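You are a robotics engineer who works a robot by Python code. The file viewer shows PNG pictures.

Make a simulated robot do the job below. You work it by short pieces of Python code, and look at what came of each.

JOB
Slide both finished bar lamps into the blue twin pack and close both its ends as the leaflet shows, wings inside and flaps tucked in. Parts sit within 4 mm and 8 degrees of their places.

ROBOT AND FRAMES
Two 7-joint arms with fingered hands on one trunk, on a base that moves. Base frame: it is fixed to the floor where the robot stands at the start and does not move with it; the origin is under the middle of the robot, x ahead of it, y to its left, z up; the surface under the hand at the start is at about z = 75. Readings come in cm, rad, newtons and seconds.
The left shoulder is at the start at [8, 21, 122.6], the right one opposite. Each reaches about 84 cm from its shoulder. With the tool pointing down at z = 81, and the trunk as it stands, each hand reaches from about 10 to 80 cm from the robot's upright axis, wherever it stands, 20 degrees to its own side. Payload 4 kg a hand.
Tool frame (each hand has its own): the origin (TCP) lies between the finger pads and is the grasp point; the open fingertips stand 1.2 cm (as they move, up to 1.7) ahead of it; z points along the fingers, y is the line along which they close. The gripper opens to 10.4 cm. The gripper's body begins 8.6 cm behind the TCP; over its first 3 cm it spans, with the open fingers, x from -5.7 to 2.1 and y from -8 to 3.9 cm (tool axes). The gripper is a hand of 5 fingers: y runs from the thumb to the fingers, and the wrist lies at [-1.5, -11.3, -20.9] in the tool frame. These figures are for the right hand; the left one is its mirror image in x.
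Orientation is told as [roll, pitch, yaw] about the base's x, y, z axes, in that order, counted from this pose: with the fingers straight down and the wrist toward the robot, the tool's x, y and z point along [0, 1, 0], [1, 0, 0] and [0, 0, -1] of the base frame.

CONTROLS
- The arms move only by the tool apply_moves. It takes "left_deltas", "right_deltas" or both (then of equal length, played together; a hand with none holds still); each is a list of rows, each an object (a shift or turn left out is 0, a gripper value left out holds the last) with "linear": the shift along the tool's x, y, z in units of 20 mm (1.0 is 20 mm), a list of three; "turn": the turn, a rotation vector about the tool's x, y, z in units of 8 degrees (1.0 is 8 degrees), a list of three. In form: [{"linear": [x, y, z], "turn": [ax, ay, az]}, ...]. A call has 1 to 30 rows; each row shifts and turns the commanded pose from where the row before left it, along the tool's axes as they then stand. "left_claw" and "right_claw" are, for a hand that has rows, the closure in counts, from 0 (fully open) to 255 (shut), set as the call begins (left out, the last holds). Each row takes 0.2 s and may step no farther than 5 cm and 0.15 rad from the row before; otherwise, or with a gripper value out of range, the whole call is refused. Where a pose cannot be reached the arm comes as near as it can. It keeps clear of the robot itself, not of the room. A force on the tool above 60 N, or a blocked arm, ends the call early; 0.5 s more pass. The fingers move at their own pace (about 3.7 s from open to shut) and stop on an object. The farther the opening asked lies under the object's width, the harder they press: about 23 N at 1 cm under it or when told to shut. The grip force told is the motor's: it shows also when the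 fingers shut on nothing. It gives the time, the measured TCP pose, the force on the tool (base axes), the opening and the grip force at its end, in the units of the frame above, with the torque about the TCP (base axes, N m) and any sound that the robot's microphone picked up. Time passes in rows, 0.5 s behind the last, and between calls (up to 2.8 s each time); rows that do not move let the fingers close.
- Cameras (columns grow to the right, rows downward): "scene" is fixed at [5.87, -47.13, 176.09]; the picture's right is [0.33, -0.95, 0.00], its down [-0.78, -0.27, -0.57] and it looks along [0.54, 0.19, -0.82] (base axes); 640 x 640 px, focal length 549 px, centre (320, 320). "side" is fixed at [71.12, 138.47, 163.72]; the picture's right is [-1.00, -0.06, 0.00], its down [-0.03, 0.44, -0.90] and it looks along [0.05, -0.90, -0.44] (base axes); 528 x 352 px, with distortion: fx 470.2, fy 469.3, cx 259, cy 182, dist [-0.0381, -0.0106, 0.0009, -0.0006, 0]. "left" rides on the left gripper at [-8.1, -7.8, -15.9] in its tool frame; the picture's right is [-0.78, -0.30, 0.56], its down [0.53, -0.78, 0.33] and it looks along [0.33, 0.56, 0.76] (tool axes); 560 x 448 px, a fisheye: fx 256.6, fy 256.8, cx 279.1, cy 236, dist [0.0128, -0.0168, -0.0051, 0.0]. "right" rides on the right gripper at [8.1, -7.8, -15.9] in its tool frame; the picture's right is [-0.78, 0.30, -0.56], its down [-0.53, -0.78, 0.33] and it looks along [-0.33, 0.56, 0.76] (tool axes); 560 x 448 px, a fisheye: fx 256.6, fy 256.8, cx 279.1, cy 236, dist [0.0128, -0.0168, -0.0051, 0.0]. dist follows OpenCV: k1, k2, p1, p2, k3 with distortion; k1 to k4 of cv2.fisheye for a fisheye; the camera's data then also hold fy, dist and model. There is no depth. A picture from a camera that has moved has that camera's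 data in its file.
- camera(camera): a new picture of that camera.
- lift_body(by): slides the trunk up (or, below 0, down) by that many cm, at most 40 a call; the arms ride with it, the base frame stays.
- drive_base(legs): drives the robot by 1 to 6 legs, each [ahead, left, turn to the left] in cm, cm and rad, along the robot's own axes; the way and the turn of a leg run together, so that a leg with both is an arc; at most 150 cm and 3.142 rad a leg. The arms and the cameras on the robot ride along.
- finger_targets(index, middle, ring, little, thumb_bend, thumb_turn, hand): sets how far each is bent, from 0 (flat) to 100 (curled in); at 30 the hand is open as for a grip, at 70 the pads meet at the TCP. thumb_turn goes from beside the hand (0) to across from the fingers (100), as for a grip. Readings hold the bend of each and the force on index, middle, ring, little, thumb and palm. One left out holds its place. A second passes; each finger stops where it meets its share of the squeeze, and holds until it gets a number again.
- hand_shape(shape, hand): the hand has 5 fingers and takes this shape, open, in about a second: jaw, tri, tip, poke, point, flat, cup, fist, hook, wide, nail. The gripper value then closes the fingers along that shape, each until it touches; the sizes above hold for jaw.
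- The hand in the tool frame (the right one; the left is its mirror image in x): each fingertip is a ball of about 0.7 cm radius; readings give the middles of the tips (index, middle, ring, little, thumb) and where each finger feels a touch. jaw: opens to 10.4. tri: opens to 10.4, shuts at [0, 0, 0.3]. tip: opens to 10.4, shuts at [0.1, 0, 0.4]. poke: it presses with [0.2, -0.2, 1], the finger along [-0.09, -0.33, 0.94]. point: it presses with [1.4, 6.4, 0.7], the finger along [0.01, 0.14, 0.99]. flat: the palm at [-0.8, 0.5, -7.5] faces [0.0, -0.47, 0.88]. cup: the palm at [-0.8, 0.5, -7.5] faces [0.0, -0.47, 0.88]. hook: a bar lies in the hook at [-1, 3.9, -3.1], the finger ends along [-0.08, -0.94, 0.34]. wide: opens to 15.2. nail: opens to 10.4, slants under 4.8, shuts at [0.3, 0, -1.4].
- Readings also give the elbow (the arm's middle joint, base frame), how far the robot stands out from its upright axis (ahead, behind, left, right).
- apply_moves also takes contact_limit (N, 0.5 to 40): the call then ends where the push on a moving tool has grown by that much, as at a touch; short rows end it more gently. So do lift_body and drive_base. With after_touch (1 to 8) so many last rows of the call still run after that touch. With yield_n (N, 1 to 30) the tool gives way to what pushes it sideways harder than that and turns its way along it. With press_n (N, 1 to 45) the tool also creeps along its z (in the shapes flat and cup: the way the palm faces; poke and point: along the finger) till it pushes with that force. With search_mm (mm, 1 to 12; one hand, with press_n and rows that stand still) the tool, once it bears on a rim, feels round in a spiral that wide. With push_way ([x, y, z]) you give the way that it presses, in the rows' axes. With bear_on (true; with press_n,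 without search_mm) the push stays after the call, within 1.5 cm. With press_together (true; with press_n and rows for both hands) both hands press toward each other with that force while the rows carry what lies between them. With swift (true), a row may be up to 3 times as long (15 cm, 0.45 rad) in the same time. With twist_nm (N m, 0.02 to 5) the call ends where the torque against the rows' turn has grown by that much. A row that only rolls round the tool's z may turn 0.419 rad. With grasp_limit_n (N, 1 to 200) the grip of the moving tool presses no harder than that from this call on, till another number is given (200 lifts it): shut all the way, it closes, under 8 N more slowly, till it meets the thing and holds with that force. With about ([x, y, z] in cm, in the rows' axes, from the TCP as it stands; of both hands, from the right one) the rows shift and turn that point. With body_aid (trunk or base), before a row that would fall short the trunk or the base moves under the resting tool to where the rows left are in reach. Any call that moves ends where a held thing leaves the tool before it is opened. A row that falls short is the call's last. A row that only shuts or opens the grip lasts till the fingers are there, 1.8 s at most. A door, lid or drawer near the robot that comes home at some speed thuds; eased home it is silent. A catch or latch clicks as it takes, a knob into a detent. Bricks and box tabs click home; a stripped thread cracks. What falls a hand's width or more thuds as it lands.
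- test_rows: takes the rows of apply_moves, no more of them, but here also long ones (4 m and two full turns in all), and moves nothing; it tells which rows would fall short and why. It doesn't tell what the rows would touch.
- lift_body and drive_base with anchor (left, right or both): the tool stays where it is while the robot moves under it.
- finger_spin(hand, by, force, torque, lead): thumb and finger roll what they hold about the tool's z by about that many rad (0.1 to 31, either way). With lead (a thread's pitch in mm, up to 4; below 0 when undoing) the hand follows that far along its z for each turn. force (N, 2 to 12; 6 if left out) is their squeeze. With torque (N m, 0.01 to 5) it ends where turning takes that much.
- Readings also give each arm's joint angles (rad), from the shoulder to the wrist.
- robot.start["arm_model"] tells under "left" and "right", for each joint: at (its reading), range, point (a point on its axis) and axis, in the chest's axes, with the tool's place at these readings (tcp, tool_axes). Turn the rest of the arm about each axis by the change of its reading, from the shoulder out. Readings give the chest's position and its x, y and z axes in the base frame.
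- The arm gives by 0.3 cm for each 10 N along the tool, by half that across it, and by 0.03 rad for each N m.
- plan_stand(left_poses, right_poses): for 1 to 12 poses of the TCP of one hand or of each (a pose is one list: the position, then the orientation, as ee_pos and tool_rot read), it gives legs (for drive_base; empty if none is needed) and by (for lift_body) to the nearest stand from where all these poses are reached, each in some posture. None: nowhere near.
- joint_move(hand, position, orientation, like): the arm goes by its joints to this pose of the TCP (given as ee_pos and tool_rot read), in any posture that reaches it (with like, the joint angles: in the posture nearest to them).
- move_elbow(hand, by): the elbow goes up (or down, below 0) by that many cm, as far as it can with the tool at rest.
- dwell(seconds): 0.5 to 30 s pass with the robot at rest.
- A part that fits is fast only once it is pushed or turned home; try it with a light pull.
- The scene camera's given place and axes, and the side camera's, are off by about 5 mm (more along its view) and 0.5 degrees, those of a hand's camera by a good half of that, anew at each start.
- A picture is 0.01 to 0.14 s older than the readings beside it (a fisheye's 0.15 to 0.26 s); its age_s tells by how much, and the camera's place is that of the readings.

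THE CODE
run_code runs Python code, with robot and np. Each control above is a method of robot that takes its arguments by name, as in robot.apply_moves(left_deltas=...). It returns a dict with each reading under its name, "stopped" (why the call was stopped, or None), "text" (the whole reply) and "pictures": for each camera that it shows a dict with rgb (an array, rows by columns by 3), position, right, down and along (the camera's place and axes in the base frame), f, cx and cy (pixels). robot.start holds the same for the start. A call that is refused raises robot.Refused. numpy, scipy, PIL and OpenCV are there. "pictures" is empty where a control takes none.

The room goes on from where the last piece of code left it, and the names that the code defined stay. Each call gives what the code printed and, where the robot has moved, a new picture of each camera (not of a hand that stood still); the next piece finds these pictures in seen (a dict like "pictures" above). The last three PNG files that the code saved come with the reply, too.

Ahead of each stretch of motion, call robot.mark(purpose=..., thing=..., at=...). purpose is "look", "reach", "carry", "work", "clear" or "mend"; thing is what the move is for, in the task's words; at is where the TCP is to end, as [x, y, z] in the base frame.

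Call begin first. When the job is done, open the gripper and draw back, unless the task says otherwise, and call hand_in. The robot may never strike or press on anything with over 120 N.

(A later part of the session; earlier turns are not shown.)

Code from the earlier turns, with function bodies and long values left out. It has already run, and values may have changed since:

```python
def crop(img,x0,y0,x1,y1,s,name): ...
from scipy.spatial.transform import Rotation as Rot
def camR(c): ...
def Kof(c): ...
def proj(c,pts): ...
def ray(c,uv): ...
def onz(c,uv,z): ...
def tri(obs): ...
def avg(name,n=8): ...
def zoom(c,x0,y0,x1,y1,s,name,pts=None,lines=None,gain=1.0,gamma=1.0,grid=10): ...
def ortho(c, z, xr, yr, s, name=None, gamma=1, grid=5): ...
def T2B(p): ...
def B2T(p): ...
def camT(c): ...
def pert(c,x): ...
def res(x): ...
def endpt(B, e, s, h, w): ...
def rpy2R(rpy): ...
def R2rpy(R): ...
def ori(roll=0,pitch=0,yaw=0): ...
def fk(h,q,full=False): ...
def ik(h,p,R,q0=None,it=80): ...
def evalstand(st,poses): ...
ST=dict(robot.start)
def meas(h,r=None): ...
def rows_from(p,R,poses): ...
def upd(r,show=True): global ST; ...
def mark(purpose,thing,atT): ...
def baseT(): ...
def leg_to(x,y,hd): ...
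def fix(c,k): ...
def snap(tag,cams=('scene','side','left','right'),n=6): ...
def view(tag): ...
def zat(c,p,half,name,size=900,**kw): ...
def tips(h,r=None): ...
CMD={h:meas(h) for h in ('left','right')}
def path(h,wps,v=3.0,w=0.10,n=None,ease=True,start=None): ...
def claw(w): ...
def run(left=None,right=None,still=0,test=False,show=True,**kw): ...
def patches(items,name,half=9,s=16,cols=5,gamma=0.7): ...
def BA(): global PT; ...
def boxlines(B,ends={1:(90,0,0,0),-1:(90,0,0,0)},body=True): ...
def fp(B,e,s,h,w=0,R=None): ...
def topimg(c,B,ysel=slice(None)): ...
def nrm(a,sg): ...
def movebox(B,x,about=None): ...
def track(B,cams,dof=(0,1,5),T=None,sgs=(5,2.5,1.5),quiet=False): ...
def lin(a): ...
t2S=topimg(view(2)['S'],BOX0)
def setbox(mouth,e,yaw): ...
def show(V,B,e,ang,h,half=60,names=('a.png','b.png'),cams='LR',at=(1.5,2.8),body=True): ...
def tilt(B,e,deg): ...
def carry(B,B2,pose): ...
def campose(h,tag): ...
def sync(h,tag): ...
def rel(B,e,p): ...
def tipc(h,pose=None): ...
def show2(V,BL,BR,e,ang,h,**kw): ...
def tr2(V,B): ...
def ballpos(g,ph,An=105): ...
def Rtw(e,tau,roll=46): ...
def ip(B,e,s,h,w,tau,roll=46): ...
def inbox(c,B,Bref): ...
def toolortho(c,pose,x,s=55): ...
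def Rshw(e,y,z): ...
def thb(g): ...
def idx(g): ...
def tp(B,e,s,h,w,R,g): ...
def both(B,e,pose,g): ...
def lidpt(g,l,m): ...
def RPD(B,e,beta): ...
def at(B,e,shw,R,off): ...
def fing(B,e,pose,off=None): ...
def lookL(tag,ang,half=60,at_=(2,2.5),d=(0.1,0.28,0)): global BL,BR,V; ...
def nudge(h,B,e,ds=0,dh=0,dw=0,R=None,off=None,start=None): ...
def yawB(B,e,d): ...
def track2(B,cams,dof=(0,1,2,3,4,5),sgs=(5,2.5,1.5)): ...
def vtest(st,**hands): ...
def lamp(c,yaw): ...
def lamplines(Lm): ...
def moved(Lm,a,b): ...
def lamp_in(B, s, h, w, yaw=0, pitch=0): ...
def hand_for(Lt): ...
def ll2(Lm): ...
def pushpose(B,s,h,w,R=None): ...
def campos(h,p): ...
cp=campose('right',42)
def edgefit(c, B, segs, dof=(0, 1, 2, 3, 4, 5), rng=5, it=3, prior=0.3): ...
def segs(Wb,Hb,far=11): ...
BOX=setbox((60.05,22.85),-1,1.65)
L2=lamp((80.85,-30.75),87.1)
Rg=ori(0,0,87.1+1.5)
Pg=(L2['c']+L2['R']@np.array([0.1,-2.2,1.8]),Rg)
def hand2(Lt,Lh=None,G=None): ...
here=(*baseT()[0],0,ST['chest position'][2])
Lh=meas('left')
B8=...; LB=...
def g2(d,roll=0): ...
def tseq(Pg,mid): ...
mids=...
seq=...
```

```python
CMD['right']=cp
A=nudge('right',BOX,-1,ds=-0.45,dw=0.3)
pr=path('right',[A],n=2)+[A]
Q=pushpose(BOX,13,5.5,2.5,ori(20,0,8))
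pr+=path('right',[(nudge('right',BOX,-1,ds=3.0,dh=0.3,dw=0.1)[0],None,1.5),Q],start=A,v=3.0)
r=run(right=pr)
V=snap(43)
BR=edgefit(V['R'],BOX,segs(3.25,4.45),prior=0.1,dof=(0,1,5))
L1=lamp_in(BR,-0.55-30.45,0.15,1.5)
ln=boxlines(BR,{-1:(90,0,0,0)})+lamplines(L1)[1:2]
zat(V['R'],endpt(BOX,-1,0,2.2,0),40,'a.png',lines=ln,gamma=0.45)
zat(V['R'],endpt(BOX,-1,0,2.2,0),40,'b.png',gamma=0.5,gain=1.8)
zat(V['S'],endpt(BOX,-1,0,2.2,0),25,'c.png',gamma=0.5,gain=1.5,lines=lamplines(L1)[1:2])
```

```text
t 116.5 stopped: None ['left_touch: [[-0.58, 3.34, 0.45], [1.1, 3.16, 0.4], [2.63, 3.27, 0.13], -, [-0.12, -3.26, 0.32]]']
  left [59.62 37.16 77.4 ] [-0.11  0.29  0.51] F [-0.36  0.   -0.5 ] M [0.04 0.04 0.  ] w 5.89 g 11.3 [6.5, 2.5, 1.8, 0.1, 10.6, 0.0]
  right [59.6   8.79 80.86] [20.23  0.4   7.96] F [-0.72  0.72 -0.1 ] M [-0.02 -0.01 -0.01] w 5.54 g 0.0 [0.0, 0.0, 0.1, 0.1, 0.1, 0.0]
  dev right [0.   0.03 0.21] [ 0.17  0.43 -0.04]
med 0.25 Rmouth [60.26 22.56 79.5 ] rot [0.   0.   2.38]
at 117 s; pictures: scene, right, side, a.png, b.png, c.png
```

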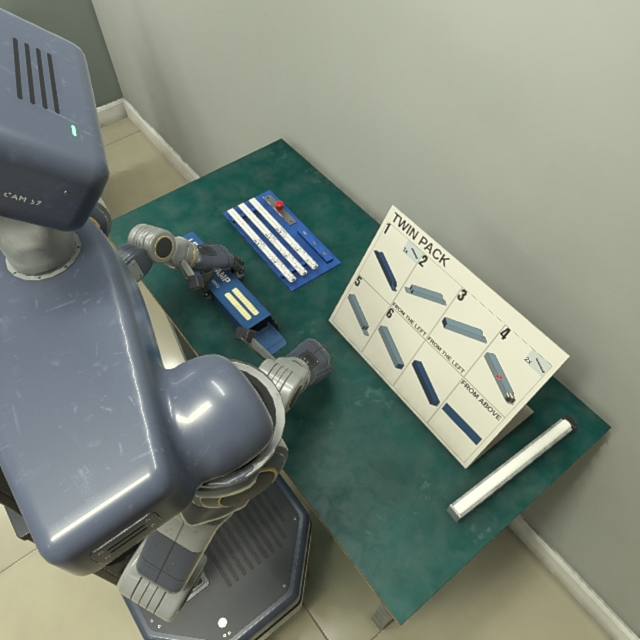

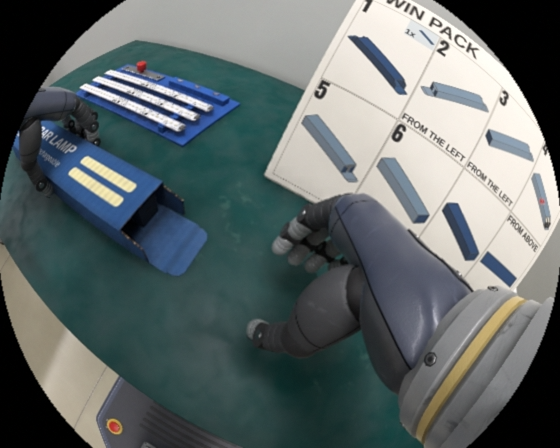

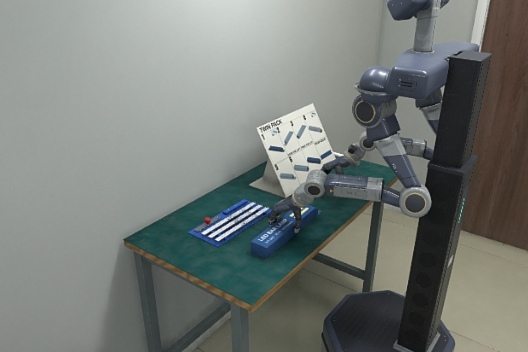

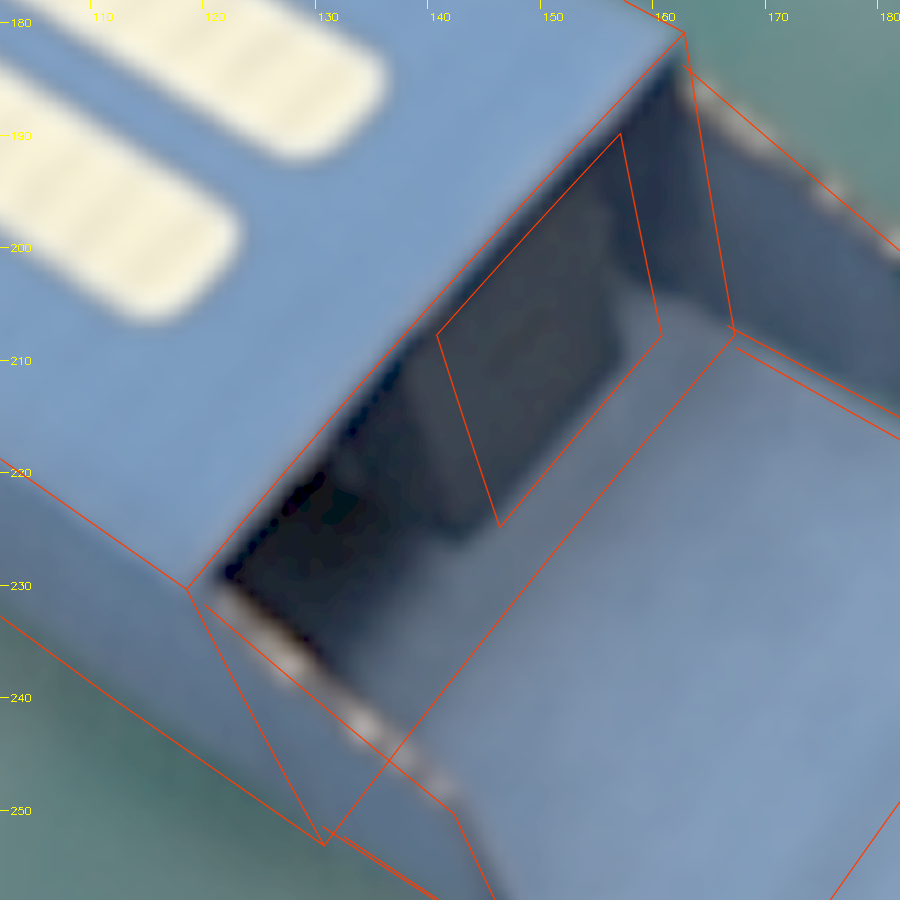

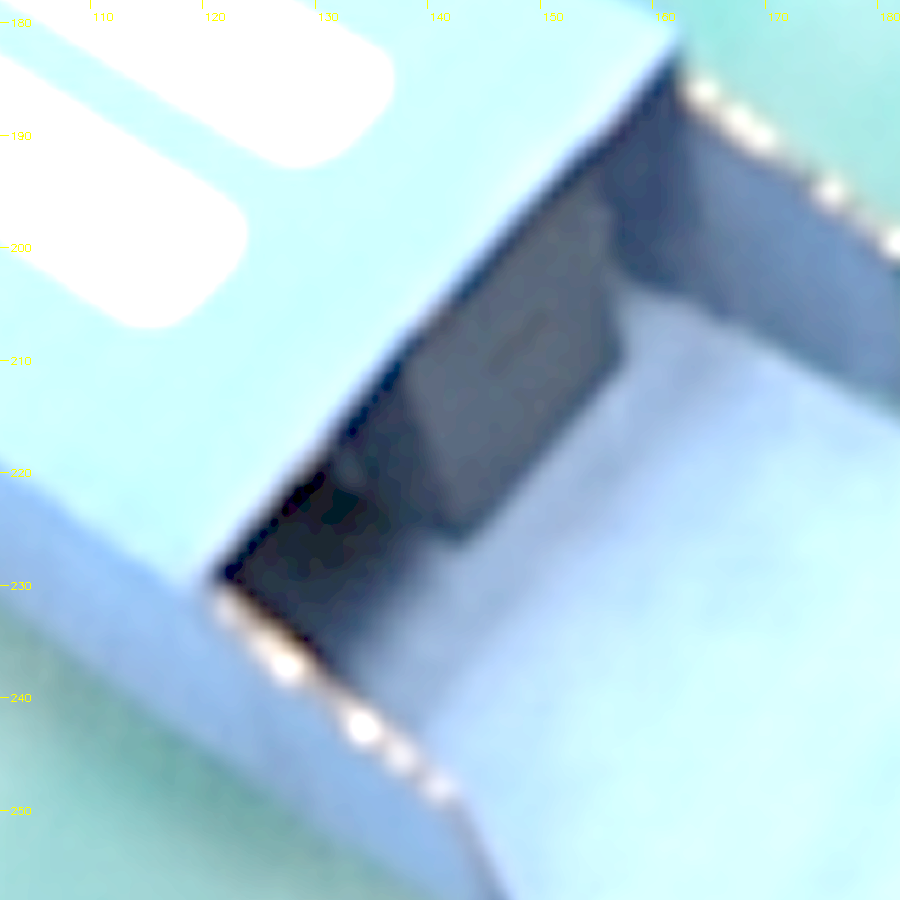

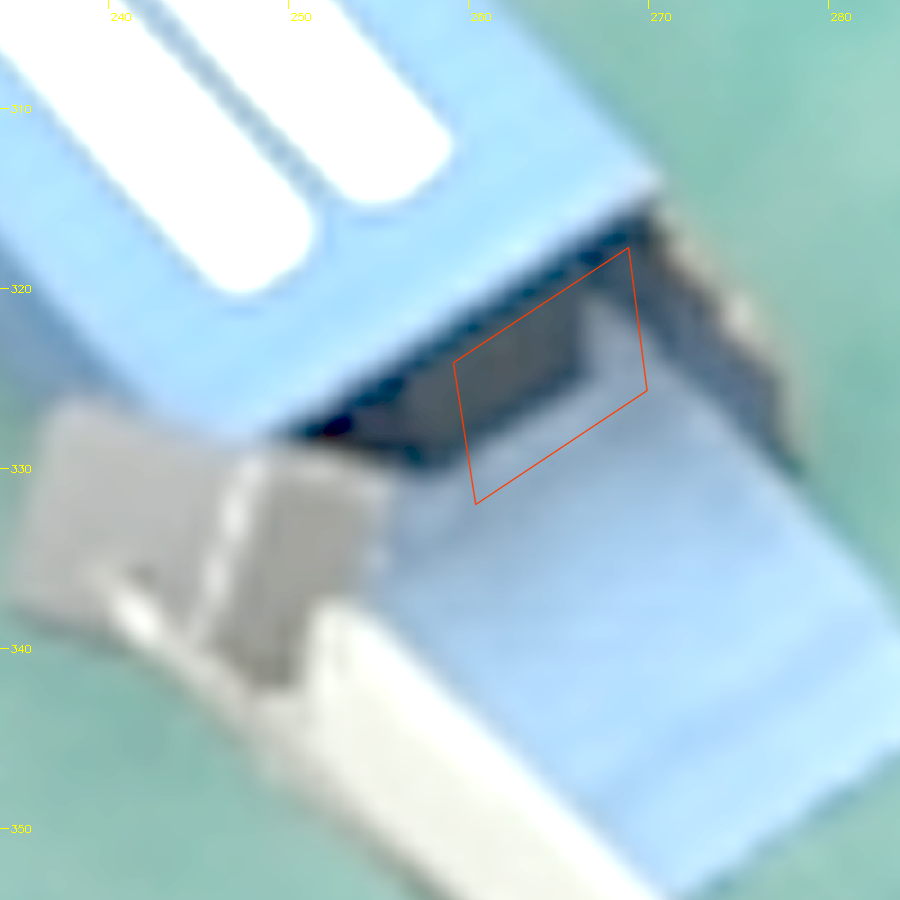

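```python
for uv in ((142.7,226.8),(157.6,209.8)): print(rel(BR,-1,onz(V['R'],uv,75.17)))
BS=track2(BOX,[(V['S'],-15,-4,t2S)],dof=(0,1,5))
for uv in ((257.3,330.8),(267.0,324.6)): print(rel(BS,-1,onz(V['S'],uv,75.17)))
CMD['right']=campose('right',43)
HP=np.array([[x,y,z] for x in (-5.8,-3,0,2.0) for y,z in ((3,1.2),(5.3,-0.5),(6.2,-2.5),(5.6,-4.3),(4.8,-6),(4.1,-9),(1,-13),(-4,1),(-6,-6),(-8,-12))]+[[8.1+a,-7.8+b,-15.9+c] for a in(-2,2) for b in(-2,2) for c in(-2,2)]+[[-1.5+a,-11.3+b,-20.9] for a in(-5,5) for b in(-5,5)])
def leafdist(P):
    P=np.atleast_2d(P); out=[]
    for a,b in (((74,75),(88.9,101.7)),((88.9,101.7),(93.4,75))):
        a=np.array(a,float);b=np.array(b,float); q=P[:,[0,2]]; t=np.clip((q-a)@(b-a)/((b-a)@(b-a)),0,1)
        d=np.linalg.norm(q-a-t[:,None]*(b-a),axis=1); dy=np.maximum(np.maximum(-25.6-P[:,1],P[:,1]-16.6),0); out.append(np.hypot(d,dy))
    return np.min(out)
Pg=g2(0.2,-2)
wps=[((61.5,-12,85.5),ori(5,0,36)),((66,-28,86),ori(0,0,68)),((75,-33.4,84.2),Pg[1]),(Pg[0]+[0,-2.0,4.0],Pg[1],2.2)]
pr=path('right',wps,v=3.8,w=0.125)
for a in pr: print(a[0],'%.1f'%leafdist(a[0]+HP@a[1].T))
pr2=path('right',[(Pg[0]+[0,-0.7,2.5],None,0.9),(Pg[0]+[0,-0.2,0],None,1.0)],start=pr[-1])
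for a in pr2: print(' ',a[0],'%.1f'%leafdist(a[0]+HP@a[1].T))
run(right=pr+pr2,test=True)
```

```text
[-0.75  0.15 -0.21]
[-0.69  0.15  2.39]
rms 0.10 Lmouth [59.1  54.25 79.5 ] Rmouth [60.13 22.87 79.5 ] rot [0.   0.   1.88]
[-0.93  0.15 -0.03]
[-0.9   0.15  2.59]
[59.57  7.2  81.1 ] 9.5
[59.69  4.08 82.12] 9.8
[59.95  0.44 83.23] 10.0
[60.32 -3.17 84.17] 10.0
[60.76 -6.76 84.9 ] 9.8
[ 61.26 -10.33  85.38] 9.5
[ 61.79 -13.93  85.6 ] 9.1
[ 62.49 -17.74  85.76] 8.5
[ 63.38 -21.52  85.88] 7.9
[ 64.5  -24.98  85.97] 7.1
[ 65.88 -27.82  86.  ] 6.2
[ 68.31 -30.28  85.73] 4.6
[ 71.84 -32.45  85.03] 2.7
[ 74.95 -33.4   84.22] 1.7
[ 77.18 -33.38  83.35] 1.7
[ 79.14 -33.23  82.32] 1.4
[ 80.51 -32.9   81.32] 1.1
[ 81.05 -32.66  80.82] 0.9
  [ 81.05 -32.4   80.62] 0.8
  [ 81.05 -31.89  80.16] 0.7
  [ 81.05 -31.45  79.52] 0.2
  [ 81.05 -31.18  78.81] 0.5
  [ 81.05 -30.97  77.99] 0.5
  [ 81.05 -30.87  77.21] 0.6
  [ 81.05 -30.86  76.82] 0.7
25 rows every row is in reach
at 117 s; pictures: scene, side
```

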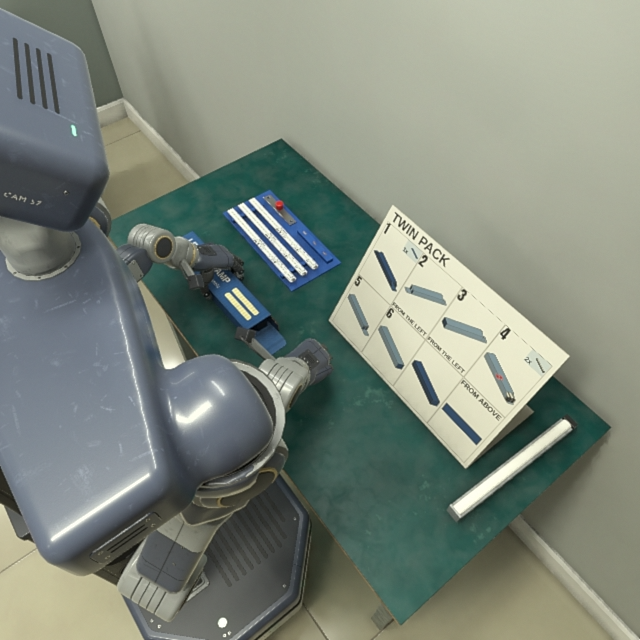

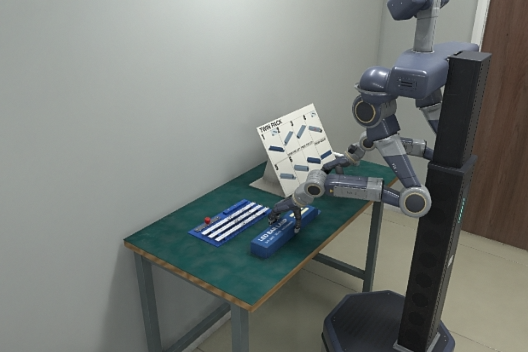

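```python
mark('reach','bar lamp',Pg[0])
r=run(right=pr,right_claw=claw(4.2),still=1)
V=snap(44)
cp=campose('right',44); print(cp[0],np.degrees(R2rpy(cp[1])),ST['right_joint angles'],B2T(ST['right_elbow']))
leaf=[[(74,-25.6,75),(88.9,-25.6,101.7),(93.4,-25.6,75)],[(74,-25.6,75),(74,16.6,75)]]
zoom(V['R'],60,60,460,400,2.5,'a.png',lines=ll2(L2)+leaf,pts=tips('right'),gamma=0.8,grid=20)
zat(V['S'],cp[0]+[0,3,0],55,'b.png',lines=leaf,gamma=0.8)
zat(V['D'],endpt(BOX,1,0,2,0),25,'c.png',gamma=0.7)
```

```text
Traceback (most recent call last):
  File "code80", line 2, in <module>
    r=run(right=pr,right_claw=claw(4.2),still=1)
  File "code15", line 26, in run
    r=upd(robot.apply_moves(**a,**kw),show)
          ~~~~~~~~~~~~~~~~~^^^^^^^^^^
Refused: row 13 steps farther than a row can; nothing moved
at 117 s; pictures: scene, side
```

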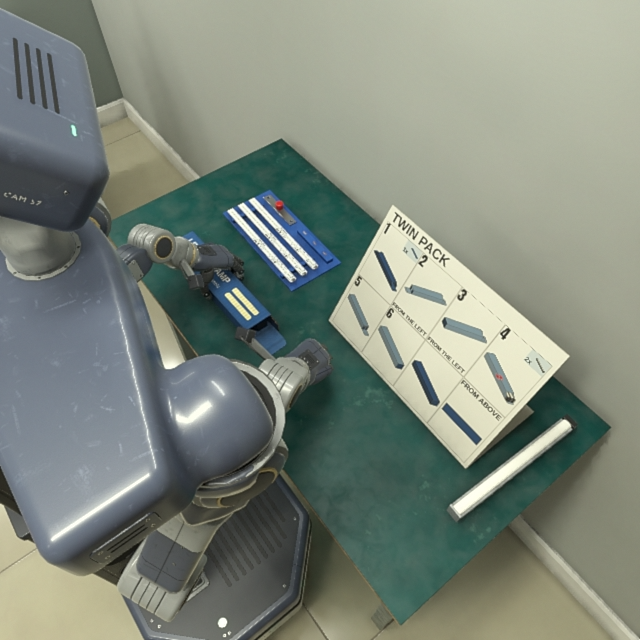

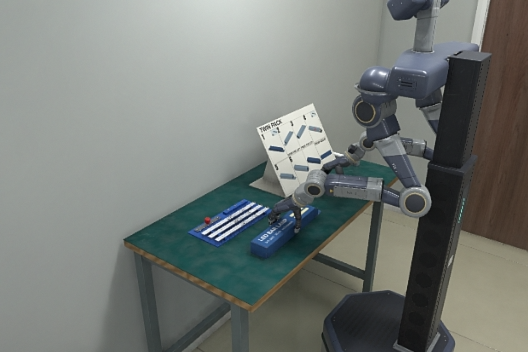

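```python
wps=[((61.5,-12,85.5),ori(5,0,40)),((66,-28,86),ori(0,0,73)),((75,-33.4,84.2),Pg[1]),(Pg[0]+[0,-2.0,4.0],Pg[1],2.2)]
pr=path('right',wps,v=3.6,w=0.11)
print(min(leafdist(a[0]+HP@a[1].T) for a in pr[:-4]))
r=run(right=pr,right_claw=claw(4.2),still=1)
V=snap(44)
cp=campose('right',44); print(cp[0],np.degrees(R2rpy(cp[1])),ST['right_joint angles'],B2T(ST['right_elbow']))
leaf=[[(74,-25.6,75),(88.9,-25.6,101.7),(93.4,-25.6,75)],[(74,-25.6,75),(74,16.6,75)]]
zoom(V['R'],60,60,460,400,2.5,'a.png',lines=ll2(L2)+leaf,pts=tips('right'),gamma=0.8,grid=20)
zat(V['S'],cp[0]+[0,3,0],55,'b.png',lines=leaf,gamma=0.8)
zat(V['D'],endpt(BOX,1,0,2,0),25,'c.png',gamma=0.7)
```

```text
1.7404036162318564
t 121.9 stopped: None ['left_touch: [[-0.51, 3.31, 0.41], [1.08, 3.21, 0.3], [2.72, 3.21, -0.03], -, [-0.01, -3.24, 0.28]]']
  left [59.75 37.17 77.24] [-0.11  0.46  0.57] F [-0.89 -0.47 -0.3 ] M [-0.04  0.   -0.03] w 5.9 g 12.1 [6.5, 2.7, 1.5, 0.0, 10.7, 0.0]
  right [ 80.88 -32.32  80.98] [-2.46 -0.11 88.46] F [ 0.64 -0.06 -0.9 ] M [0.03 0.01 0.01] w 4.3 g 0.1 [0.0, 0.0, 0.0, 0.0, 0.1, 0.1]
  dev right [-0.17  0.34  0.16] [ 0.1  -0.47 -0.14]
[ 81.21 -32.35  81.03] [-2.32 -0.07 88.5 ] [0.724, 1.012, -0.618, 0.466, 1.121, -1.66, -2.04] [ 53.85 -31.09 105.34]
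at 122 s; pictures: scene, right, side, a.png, b.png, c.png
```

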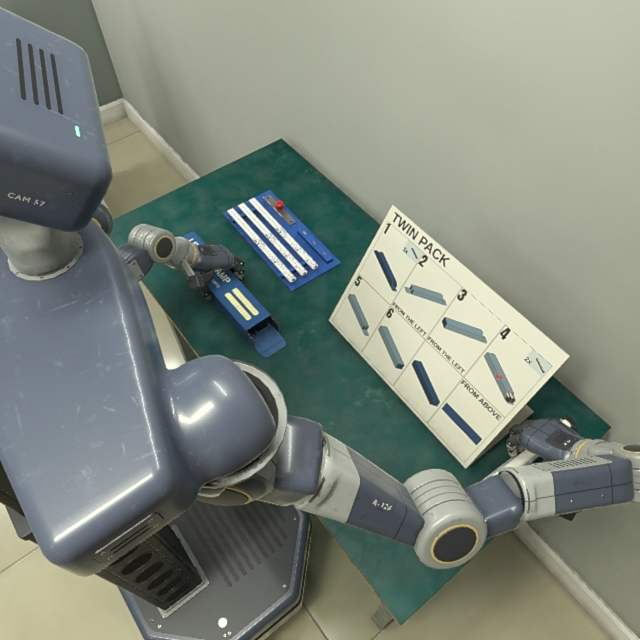

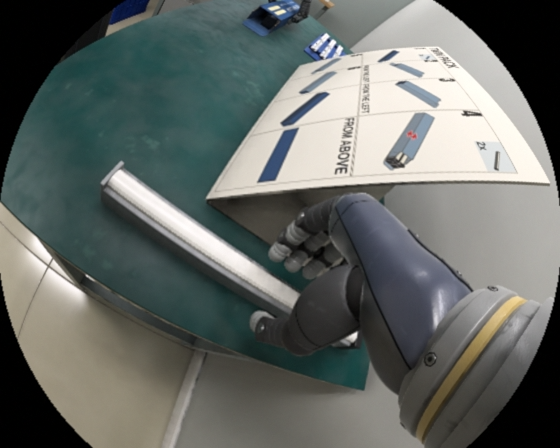

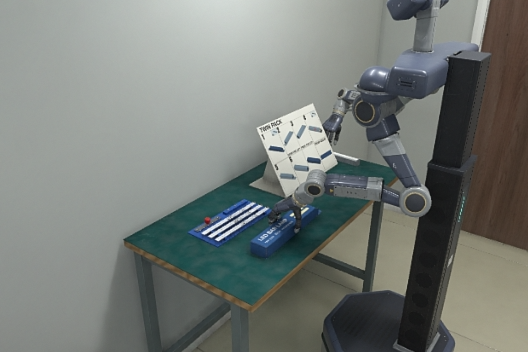

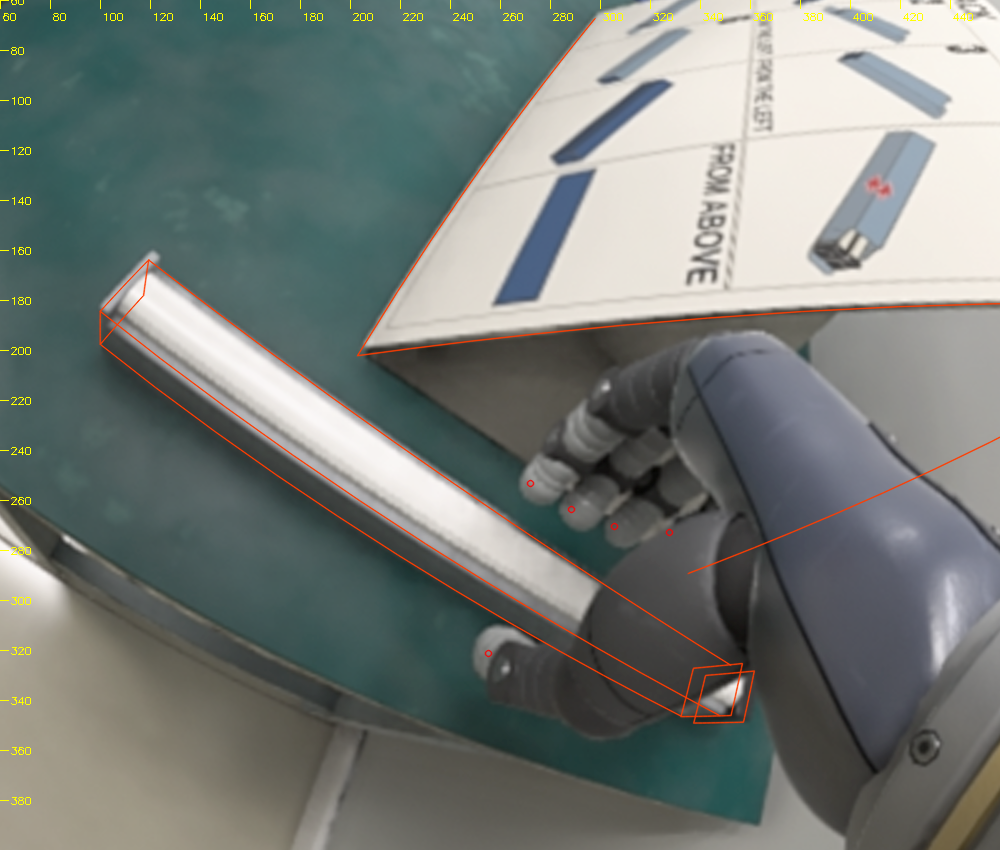

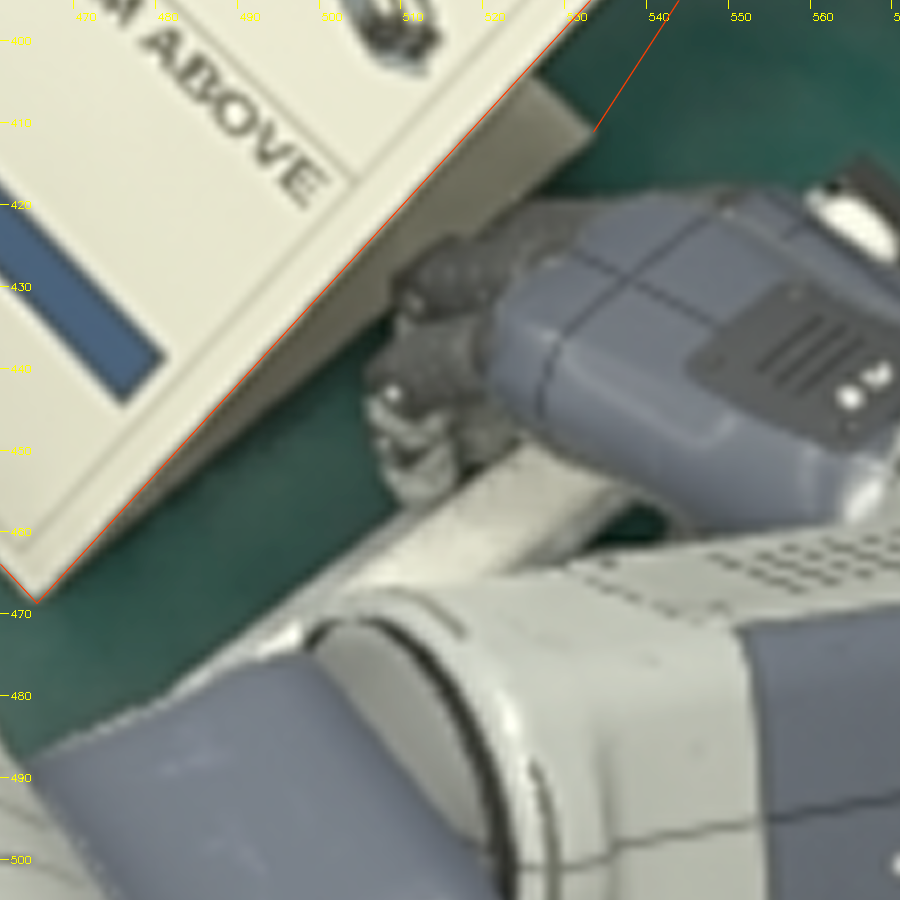

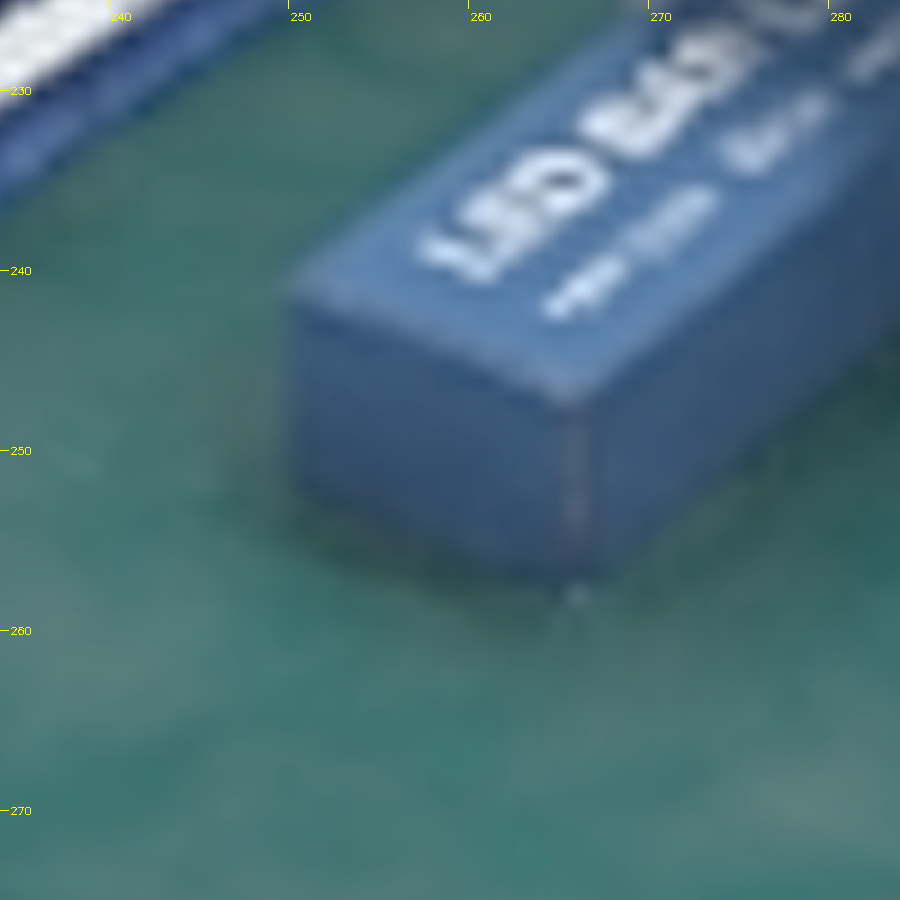

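```python
CMD['right']=((cp[0]+meas('right')[0])/2,cp[1])
Pg=(np.array([81.05,-30.75,76.7]),Pg[1])
pr2=path('right',[(Pg[0]+[0,-0.6,2.6],Pg[1],0.9),(Pg[0]+[0,-0.1,0],None,1.0)])
r=run(right=pr2)
print(ST['right_touch'] if 'right_touch' in r else None)
assert not r['stopped'] and max(ST['right_finger forces'])<0.6
r=run(right=[],right_claw=255,grasp_limit_n=16,still=6)
V=snap(45)
cp=campose('right',45); print(cp[0],np.degrees(R2rpy(cp[1])),ST['right_joint angles'],ST['chest position'])
zoom(V['R'],60,60,460,400,2.5,'a.png',lines=ll2(L2)+leaf,pts=tips('right'),gamma=0.8,grid=20)
zat(V['S'],cp[0]+[0,3,0],55,'b.png',lines=leaf,gamma=0.8)
```

```text
t 123.7 stopped: None ['left_touch: [[-0.66, 3.28, 0.44], [1.08, 3.23, 0.36], [2.71, 3.23, -0.02], -, [-0.05, -3.21, 0.31]]']
  left [59.76 37.17 77.24] [-0.11  0.46  0.57] F [0.81 0.41 0.5 ] M [-0.01 -0.01 -0.01] w 5.9 g 11.6 [6.4, 2.7, 1.5, 0.0, 10.7, 0.0]
  right [ 81.24 -30.73  76.79] [-2.01  0.23 88.58] F [0.14 0.33 0.5 ] M [0.01 0.03 0.  ] w 4.3 g 0.0 [0.1, 0.1, 0.0, 0.1, 0.0, 0.0]
  dev right [0.19 0.12 0.09] [-0.23  0.   -0.02]
None
t 126.3 stopped: None ['left_touch: [[-0.65, 3.34, 0.44], [1.11, 3.21, 0.29], [2.76, 3.26, -0.01], -, [-0.11, -3.21, 0.3]]', 'right_touch: [[0.58, 1.15, 0.45], [-1.06, 1.13, 0.29], [-2.84, 1.1, 0.0], -, [-0.05, -1.66, 0.25]]']
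  left [59.74 37.16 77.25] [-0.06  0.34  0.51] F [-0.91  0.48  0.7 ] M [-0.02  0.02 -0.02] w 5.85 g 11.9 [6.5, 2.7, 1.7, 0.1, 10.9, 0.0]
  right [ 81.13 -30.74  76.81] [-1.89  0.23 88.63] F [-0.36 -0.36 -0.1 ] M [0.01 0.02 0.07] w 1.93 g 15.8 [9.1, 3.3, 2.2, 0.0, 15.2, 0.0]
  dev right [0.08 0.11 0.11] [-0.23  0.11  0.03]
[ 81.36 -30.88  76.68] [-1.77  0.22 88.62] [0.649, 1.007, -0.607, 0.312, 1.114, -1.555, -2.121] [27.49, -10.02, 122.52]
at 126 s; pictures: scene, right, side, a.png, b.png
```

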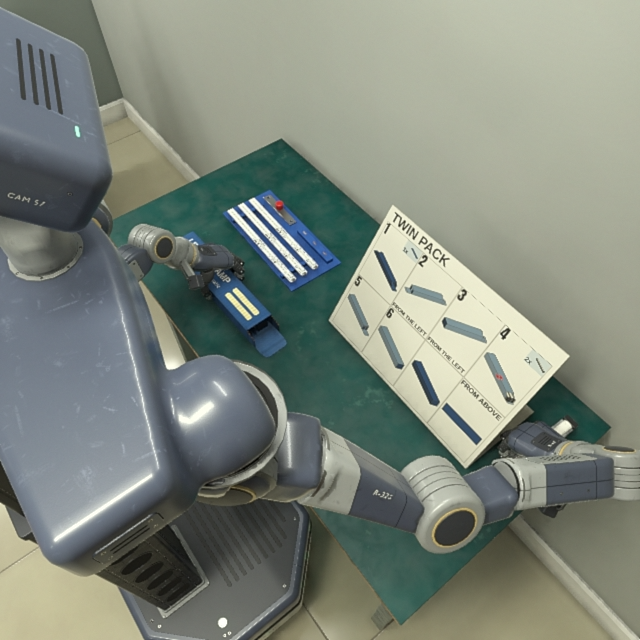

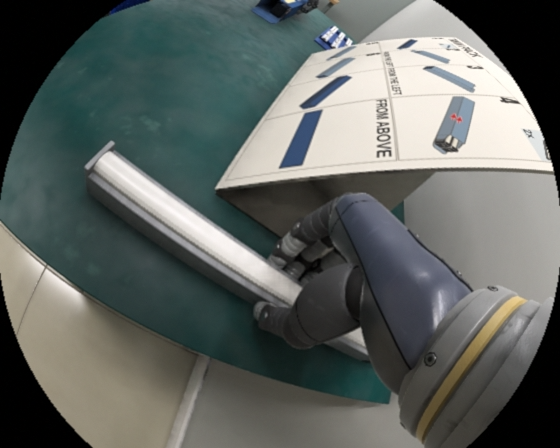

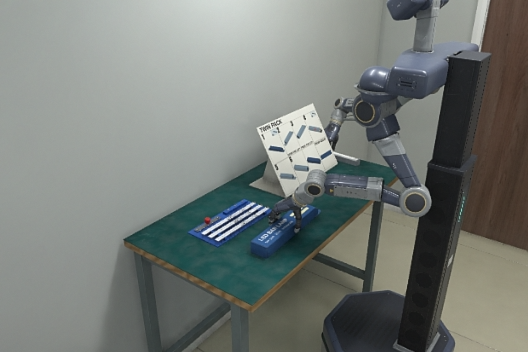

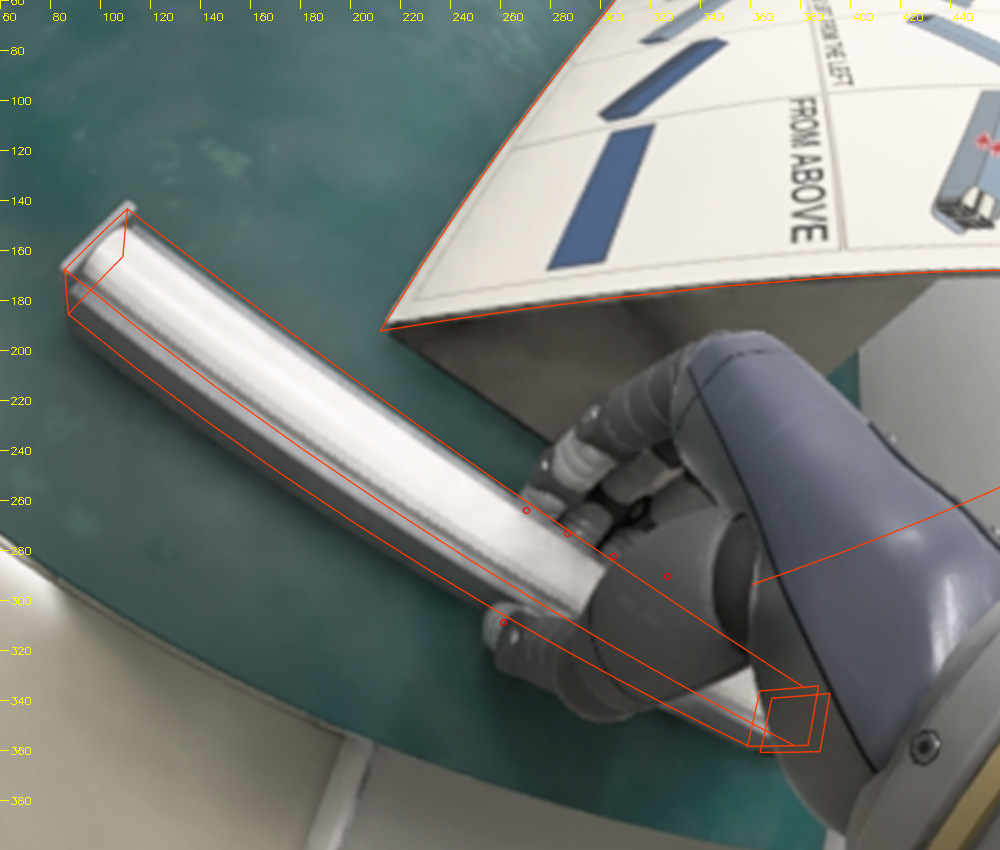

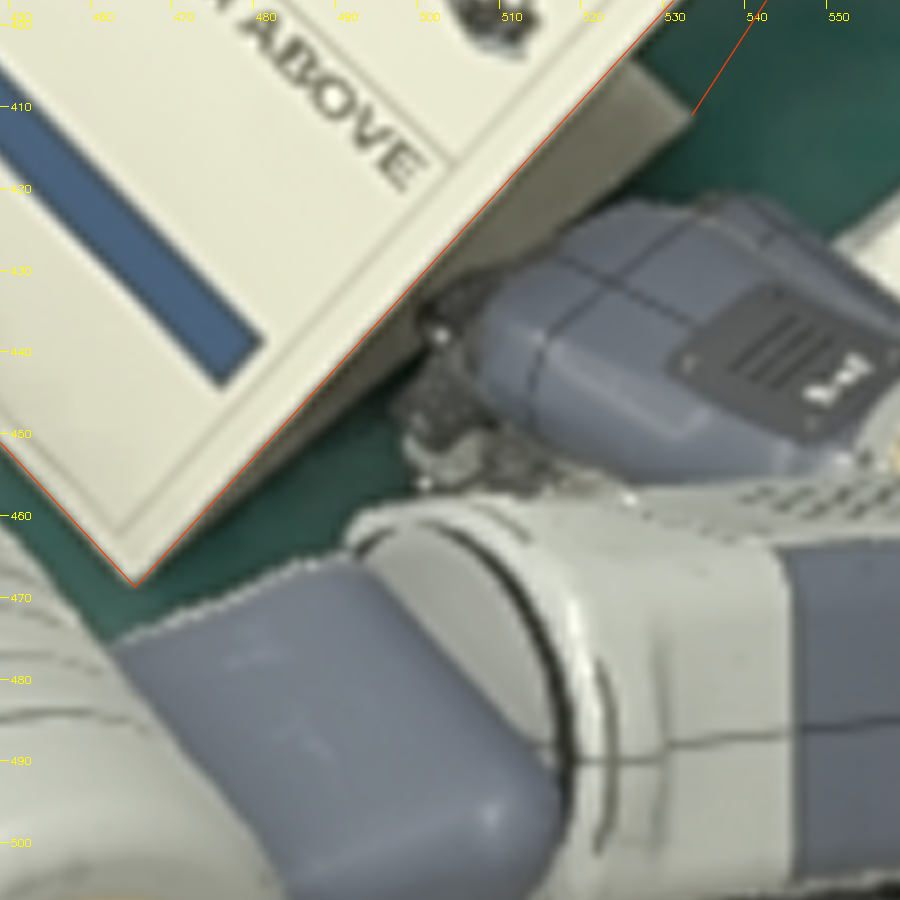

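```python
G2=((cp[0]+meas('right')[0])/2,cp[1]); CMD['right']=G2
Lb=movebox(L2,np.r_[0,-0.15,0,0,0,0])
BOX=setbox((60.08,22.82),-1,1.85)
h2=lambda Lt: carry(Lb,Lt,G2)
LP=np.array([[w,y,h] for w in (-1.3,1.3) for y in np.linspace(-15.2,15.2,16) for h in (0,3)])
def clear(ps): 
    o=[]
    for a in ps:
        Lx=moved(Lb,G2,a); o.append(min(leafdist(a[0]+(HP*[1,0.9,1])@a[1].T),leafdist(Lx['c']+LP@Lx['R'].T)))
    return np.array(o)
tail=[h2(lamp_in(BOX,3.3,0.7,-1.6)),h2(lamp_in(BOX,-6.5,0.2,-1.6)),(endpt(BOX,-1,12,6.5,-2),ori(5,0,2)),pushpose(BOX,26,5,-1.4),pushpose(BOX,25,2.6,-1.4),pushpose(BOX,0.1,2.6,-1.4),
 fp(BOX,-1,6,5,0,ori(40)),fp(BOX,-1,0.6,2.2,0,ori(46)),fp(BOX,-1,7,1.2,0,ori(46)),(endpt(B8,-1,2.5,1.0,-1.1),RPD(B8,-1,58)),(endpt(B8,-1,2.4,4.3,-0.8),RPD(B8,-1,27)),(endpt(B8,-1,-0.3,4.3,-0.8),RPD(B8,-1,27))]
head=[(G2[0]+[-0.3,-1.6,1.4],G2[1]),((77.5,-34,80),ori(0,0,80))]
cands={'0':[((69,-31,81),ori(0,0,55)),((63,-17,81),ori(0,0,25))],
'1':[((68,-31,81),ori(0,0,65)),((62,-17,81),ori(0,0,40)),((60,-5,80),ori(0,0,12))],
'2':[((70,-33,81),ori(0,0,50)),((65,-24,81),ori(0,0,20)),((63,-10,80),ori(0,0,4))],
'3':[((66,-31,81),ori(0,0,75)),((57,-20,81),ori(0,0,55)),((57,-7,80),ori(0,0,25))],
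'4':[((69,-31,85),ori(0,0,55)),((63,-17,86),ori(0,0,25))],
'5':[((69,-31,81),ori(10,0,55)),((63,-17,83),ori(15,0,25))]}
def tst(seq): return robot.test_rows(right_deltas=rows_from(*CMD['right'],seq))['text'].split('\n')[0][:150]
for k,m in cands.items():
    pr=path('right',head+m+[tail[0]],n=17)
    print(k,'%.1f'%clear(pr[3:]).min(),tst(pr+tail[1:]))
```

```text
0 3.5 every row is in reach
1 3.3 right hand would fall short: row 22 (row 22: the arm would meet the robot's body; short by 7.3 cm and 0.0 rad; another posture of the arm reaches the 
2 3.9 every row is in reach
3 3.3 right hand would fall short: row 15, 16, 17, 18, 19, 20, 22, 23, 24, 25 (row 15: the arm would meet the robot's body; short by 2.1 cm and 0.07 rad; an
4 3.7 right hand would fall short: row 22 (row 22: the arm would meet the robot's body; short by 3.7 cm and 0.0 rad; another posture of the arm reaches the 
5 3.5 every row is in reach
at 126 s; pictures: scene, side
```

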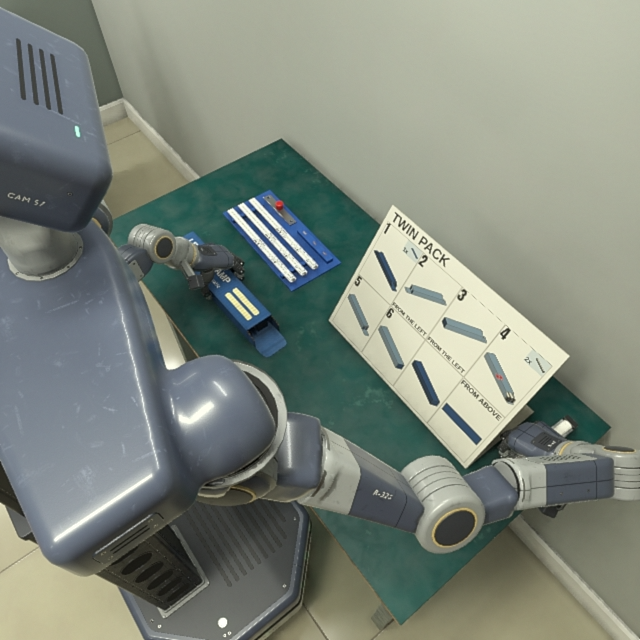

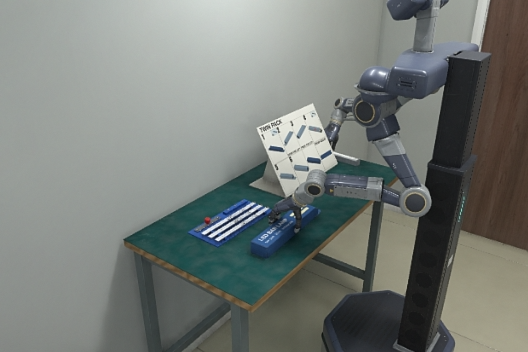

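```python
T0=h2(lamp_in(BOX,3.8,0.9,-1.5,yaw=-1.2))
wps=[(head[0][0],head[0][1],1.2),(head[1][0],head[1][1],2.4)]+cands['2']+[(T0[0],T0[1],2.6)]
pr=path('right',wps,v=3.4,w=0.105)
print(len(pr),clear(pr).round(1),tst(pr+[tail[i] for i in (1,2,4,5)]))
for a in pr[-7:]:
    Lx=moved(Lb,G2,a); print(rel(BOX,-1,endpt(Lx,1,0,0,0)))
mark('carry','bar lamp',tail[1][0])
r=run(right=pr,still=2)
V=snap(46)
cp=campose('right',46); Lm=moved(Lb,G2,cp); print(rel(BOX,-1,endpt(Lm,1,0,0,0)),rel(BOX,-1,endpt(Lm,-1,0,0,0)),ST['right_joint angles'],B2T(ST['right_elbow']))
ln=boxlines(BOX,{-1:(90,0,0,0)})+ll2(Lm)+lamplines(Lm)[:1]
zat(V['R'],endpt(BOX,-1,3,2.2,0),55,'a.png',lines=ln,gamma=0.55)
zat(V['L'],endpt(BOX,-1,2,2.2,0),55,'b.png',lines=ln,gamma=0.7)
zat(V['S'],endpt(BOX,-1,16,2.2,0),75,'c.png',lines=ln,gamma=0.7)
```

```text
25 [1.3 1.6 2.  2.6 3.  3.4 4.  4.6 5.2 5.7 5.8 5.8 5.6 5.9 5.9 6.4 7.  7.5 7.9 8.2 8.5 8.8 9.2 9.5 9.7] every row is in reach
[16.58  3.67  1.48]
[13.82  3.29  1.01]
[11.2   2.83  0.5 ]
[ 8.72  2.3  -0.05]
[ 6.41  1.71 -0.66]
[ 4.6   1.17 -1.22]
[ 3.8  0.9 -1.5]
t 133.0 stopped: None ['left_touch: [[-0.64, 3.27, 0.42], [1.09, 3.27, 0.42], [2.84, 3.25, 0.1], -, [0.05, -3.2, 0.27]]', 'right_touch: [[0.64, 1.02, 0.39], [-1.09, 1.13, 0.33], [-2.68, 1.01, -0.03], -, [-0.02, -1.65, 0.28]]']
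  left [59.7  37.21 77.24] [-0.06  0.34  0.51] F [-0.25  0.2  -0.8 ] M [-0.05 -0.03 -0.02] w 5.96 g 11.3 [6.2, 2.8, 1.4, 0.0, 10.6, 0.1]
  right [59.49  3.46 77.58] [-1.83  0.11  4.58] F [-0.83 -0.19 -0.8 ] M [0.   0.01 0.01] w 1.88 g 15.8 [10.8, 2.6, 2.6, 0.1, 15.8, 0.1]
  dev right [-0.16  0.07 -0.06] [-0.05 -0.11  0.01]
[ 3.77  0.87 -1.67] [34.21  0.95 -1.01] [0.44, -0.576, -0.866, 1.923, -0.667, -0.923, 0.349] [19.65 -8.27 98.13]
at 133 s; pictures: scene, right, side, a.png, b.png, c.png
```

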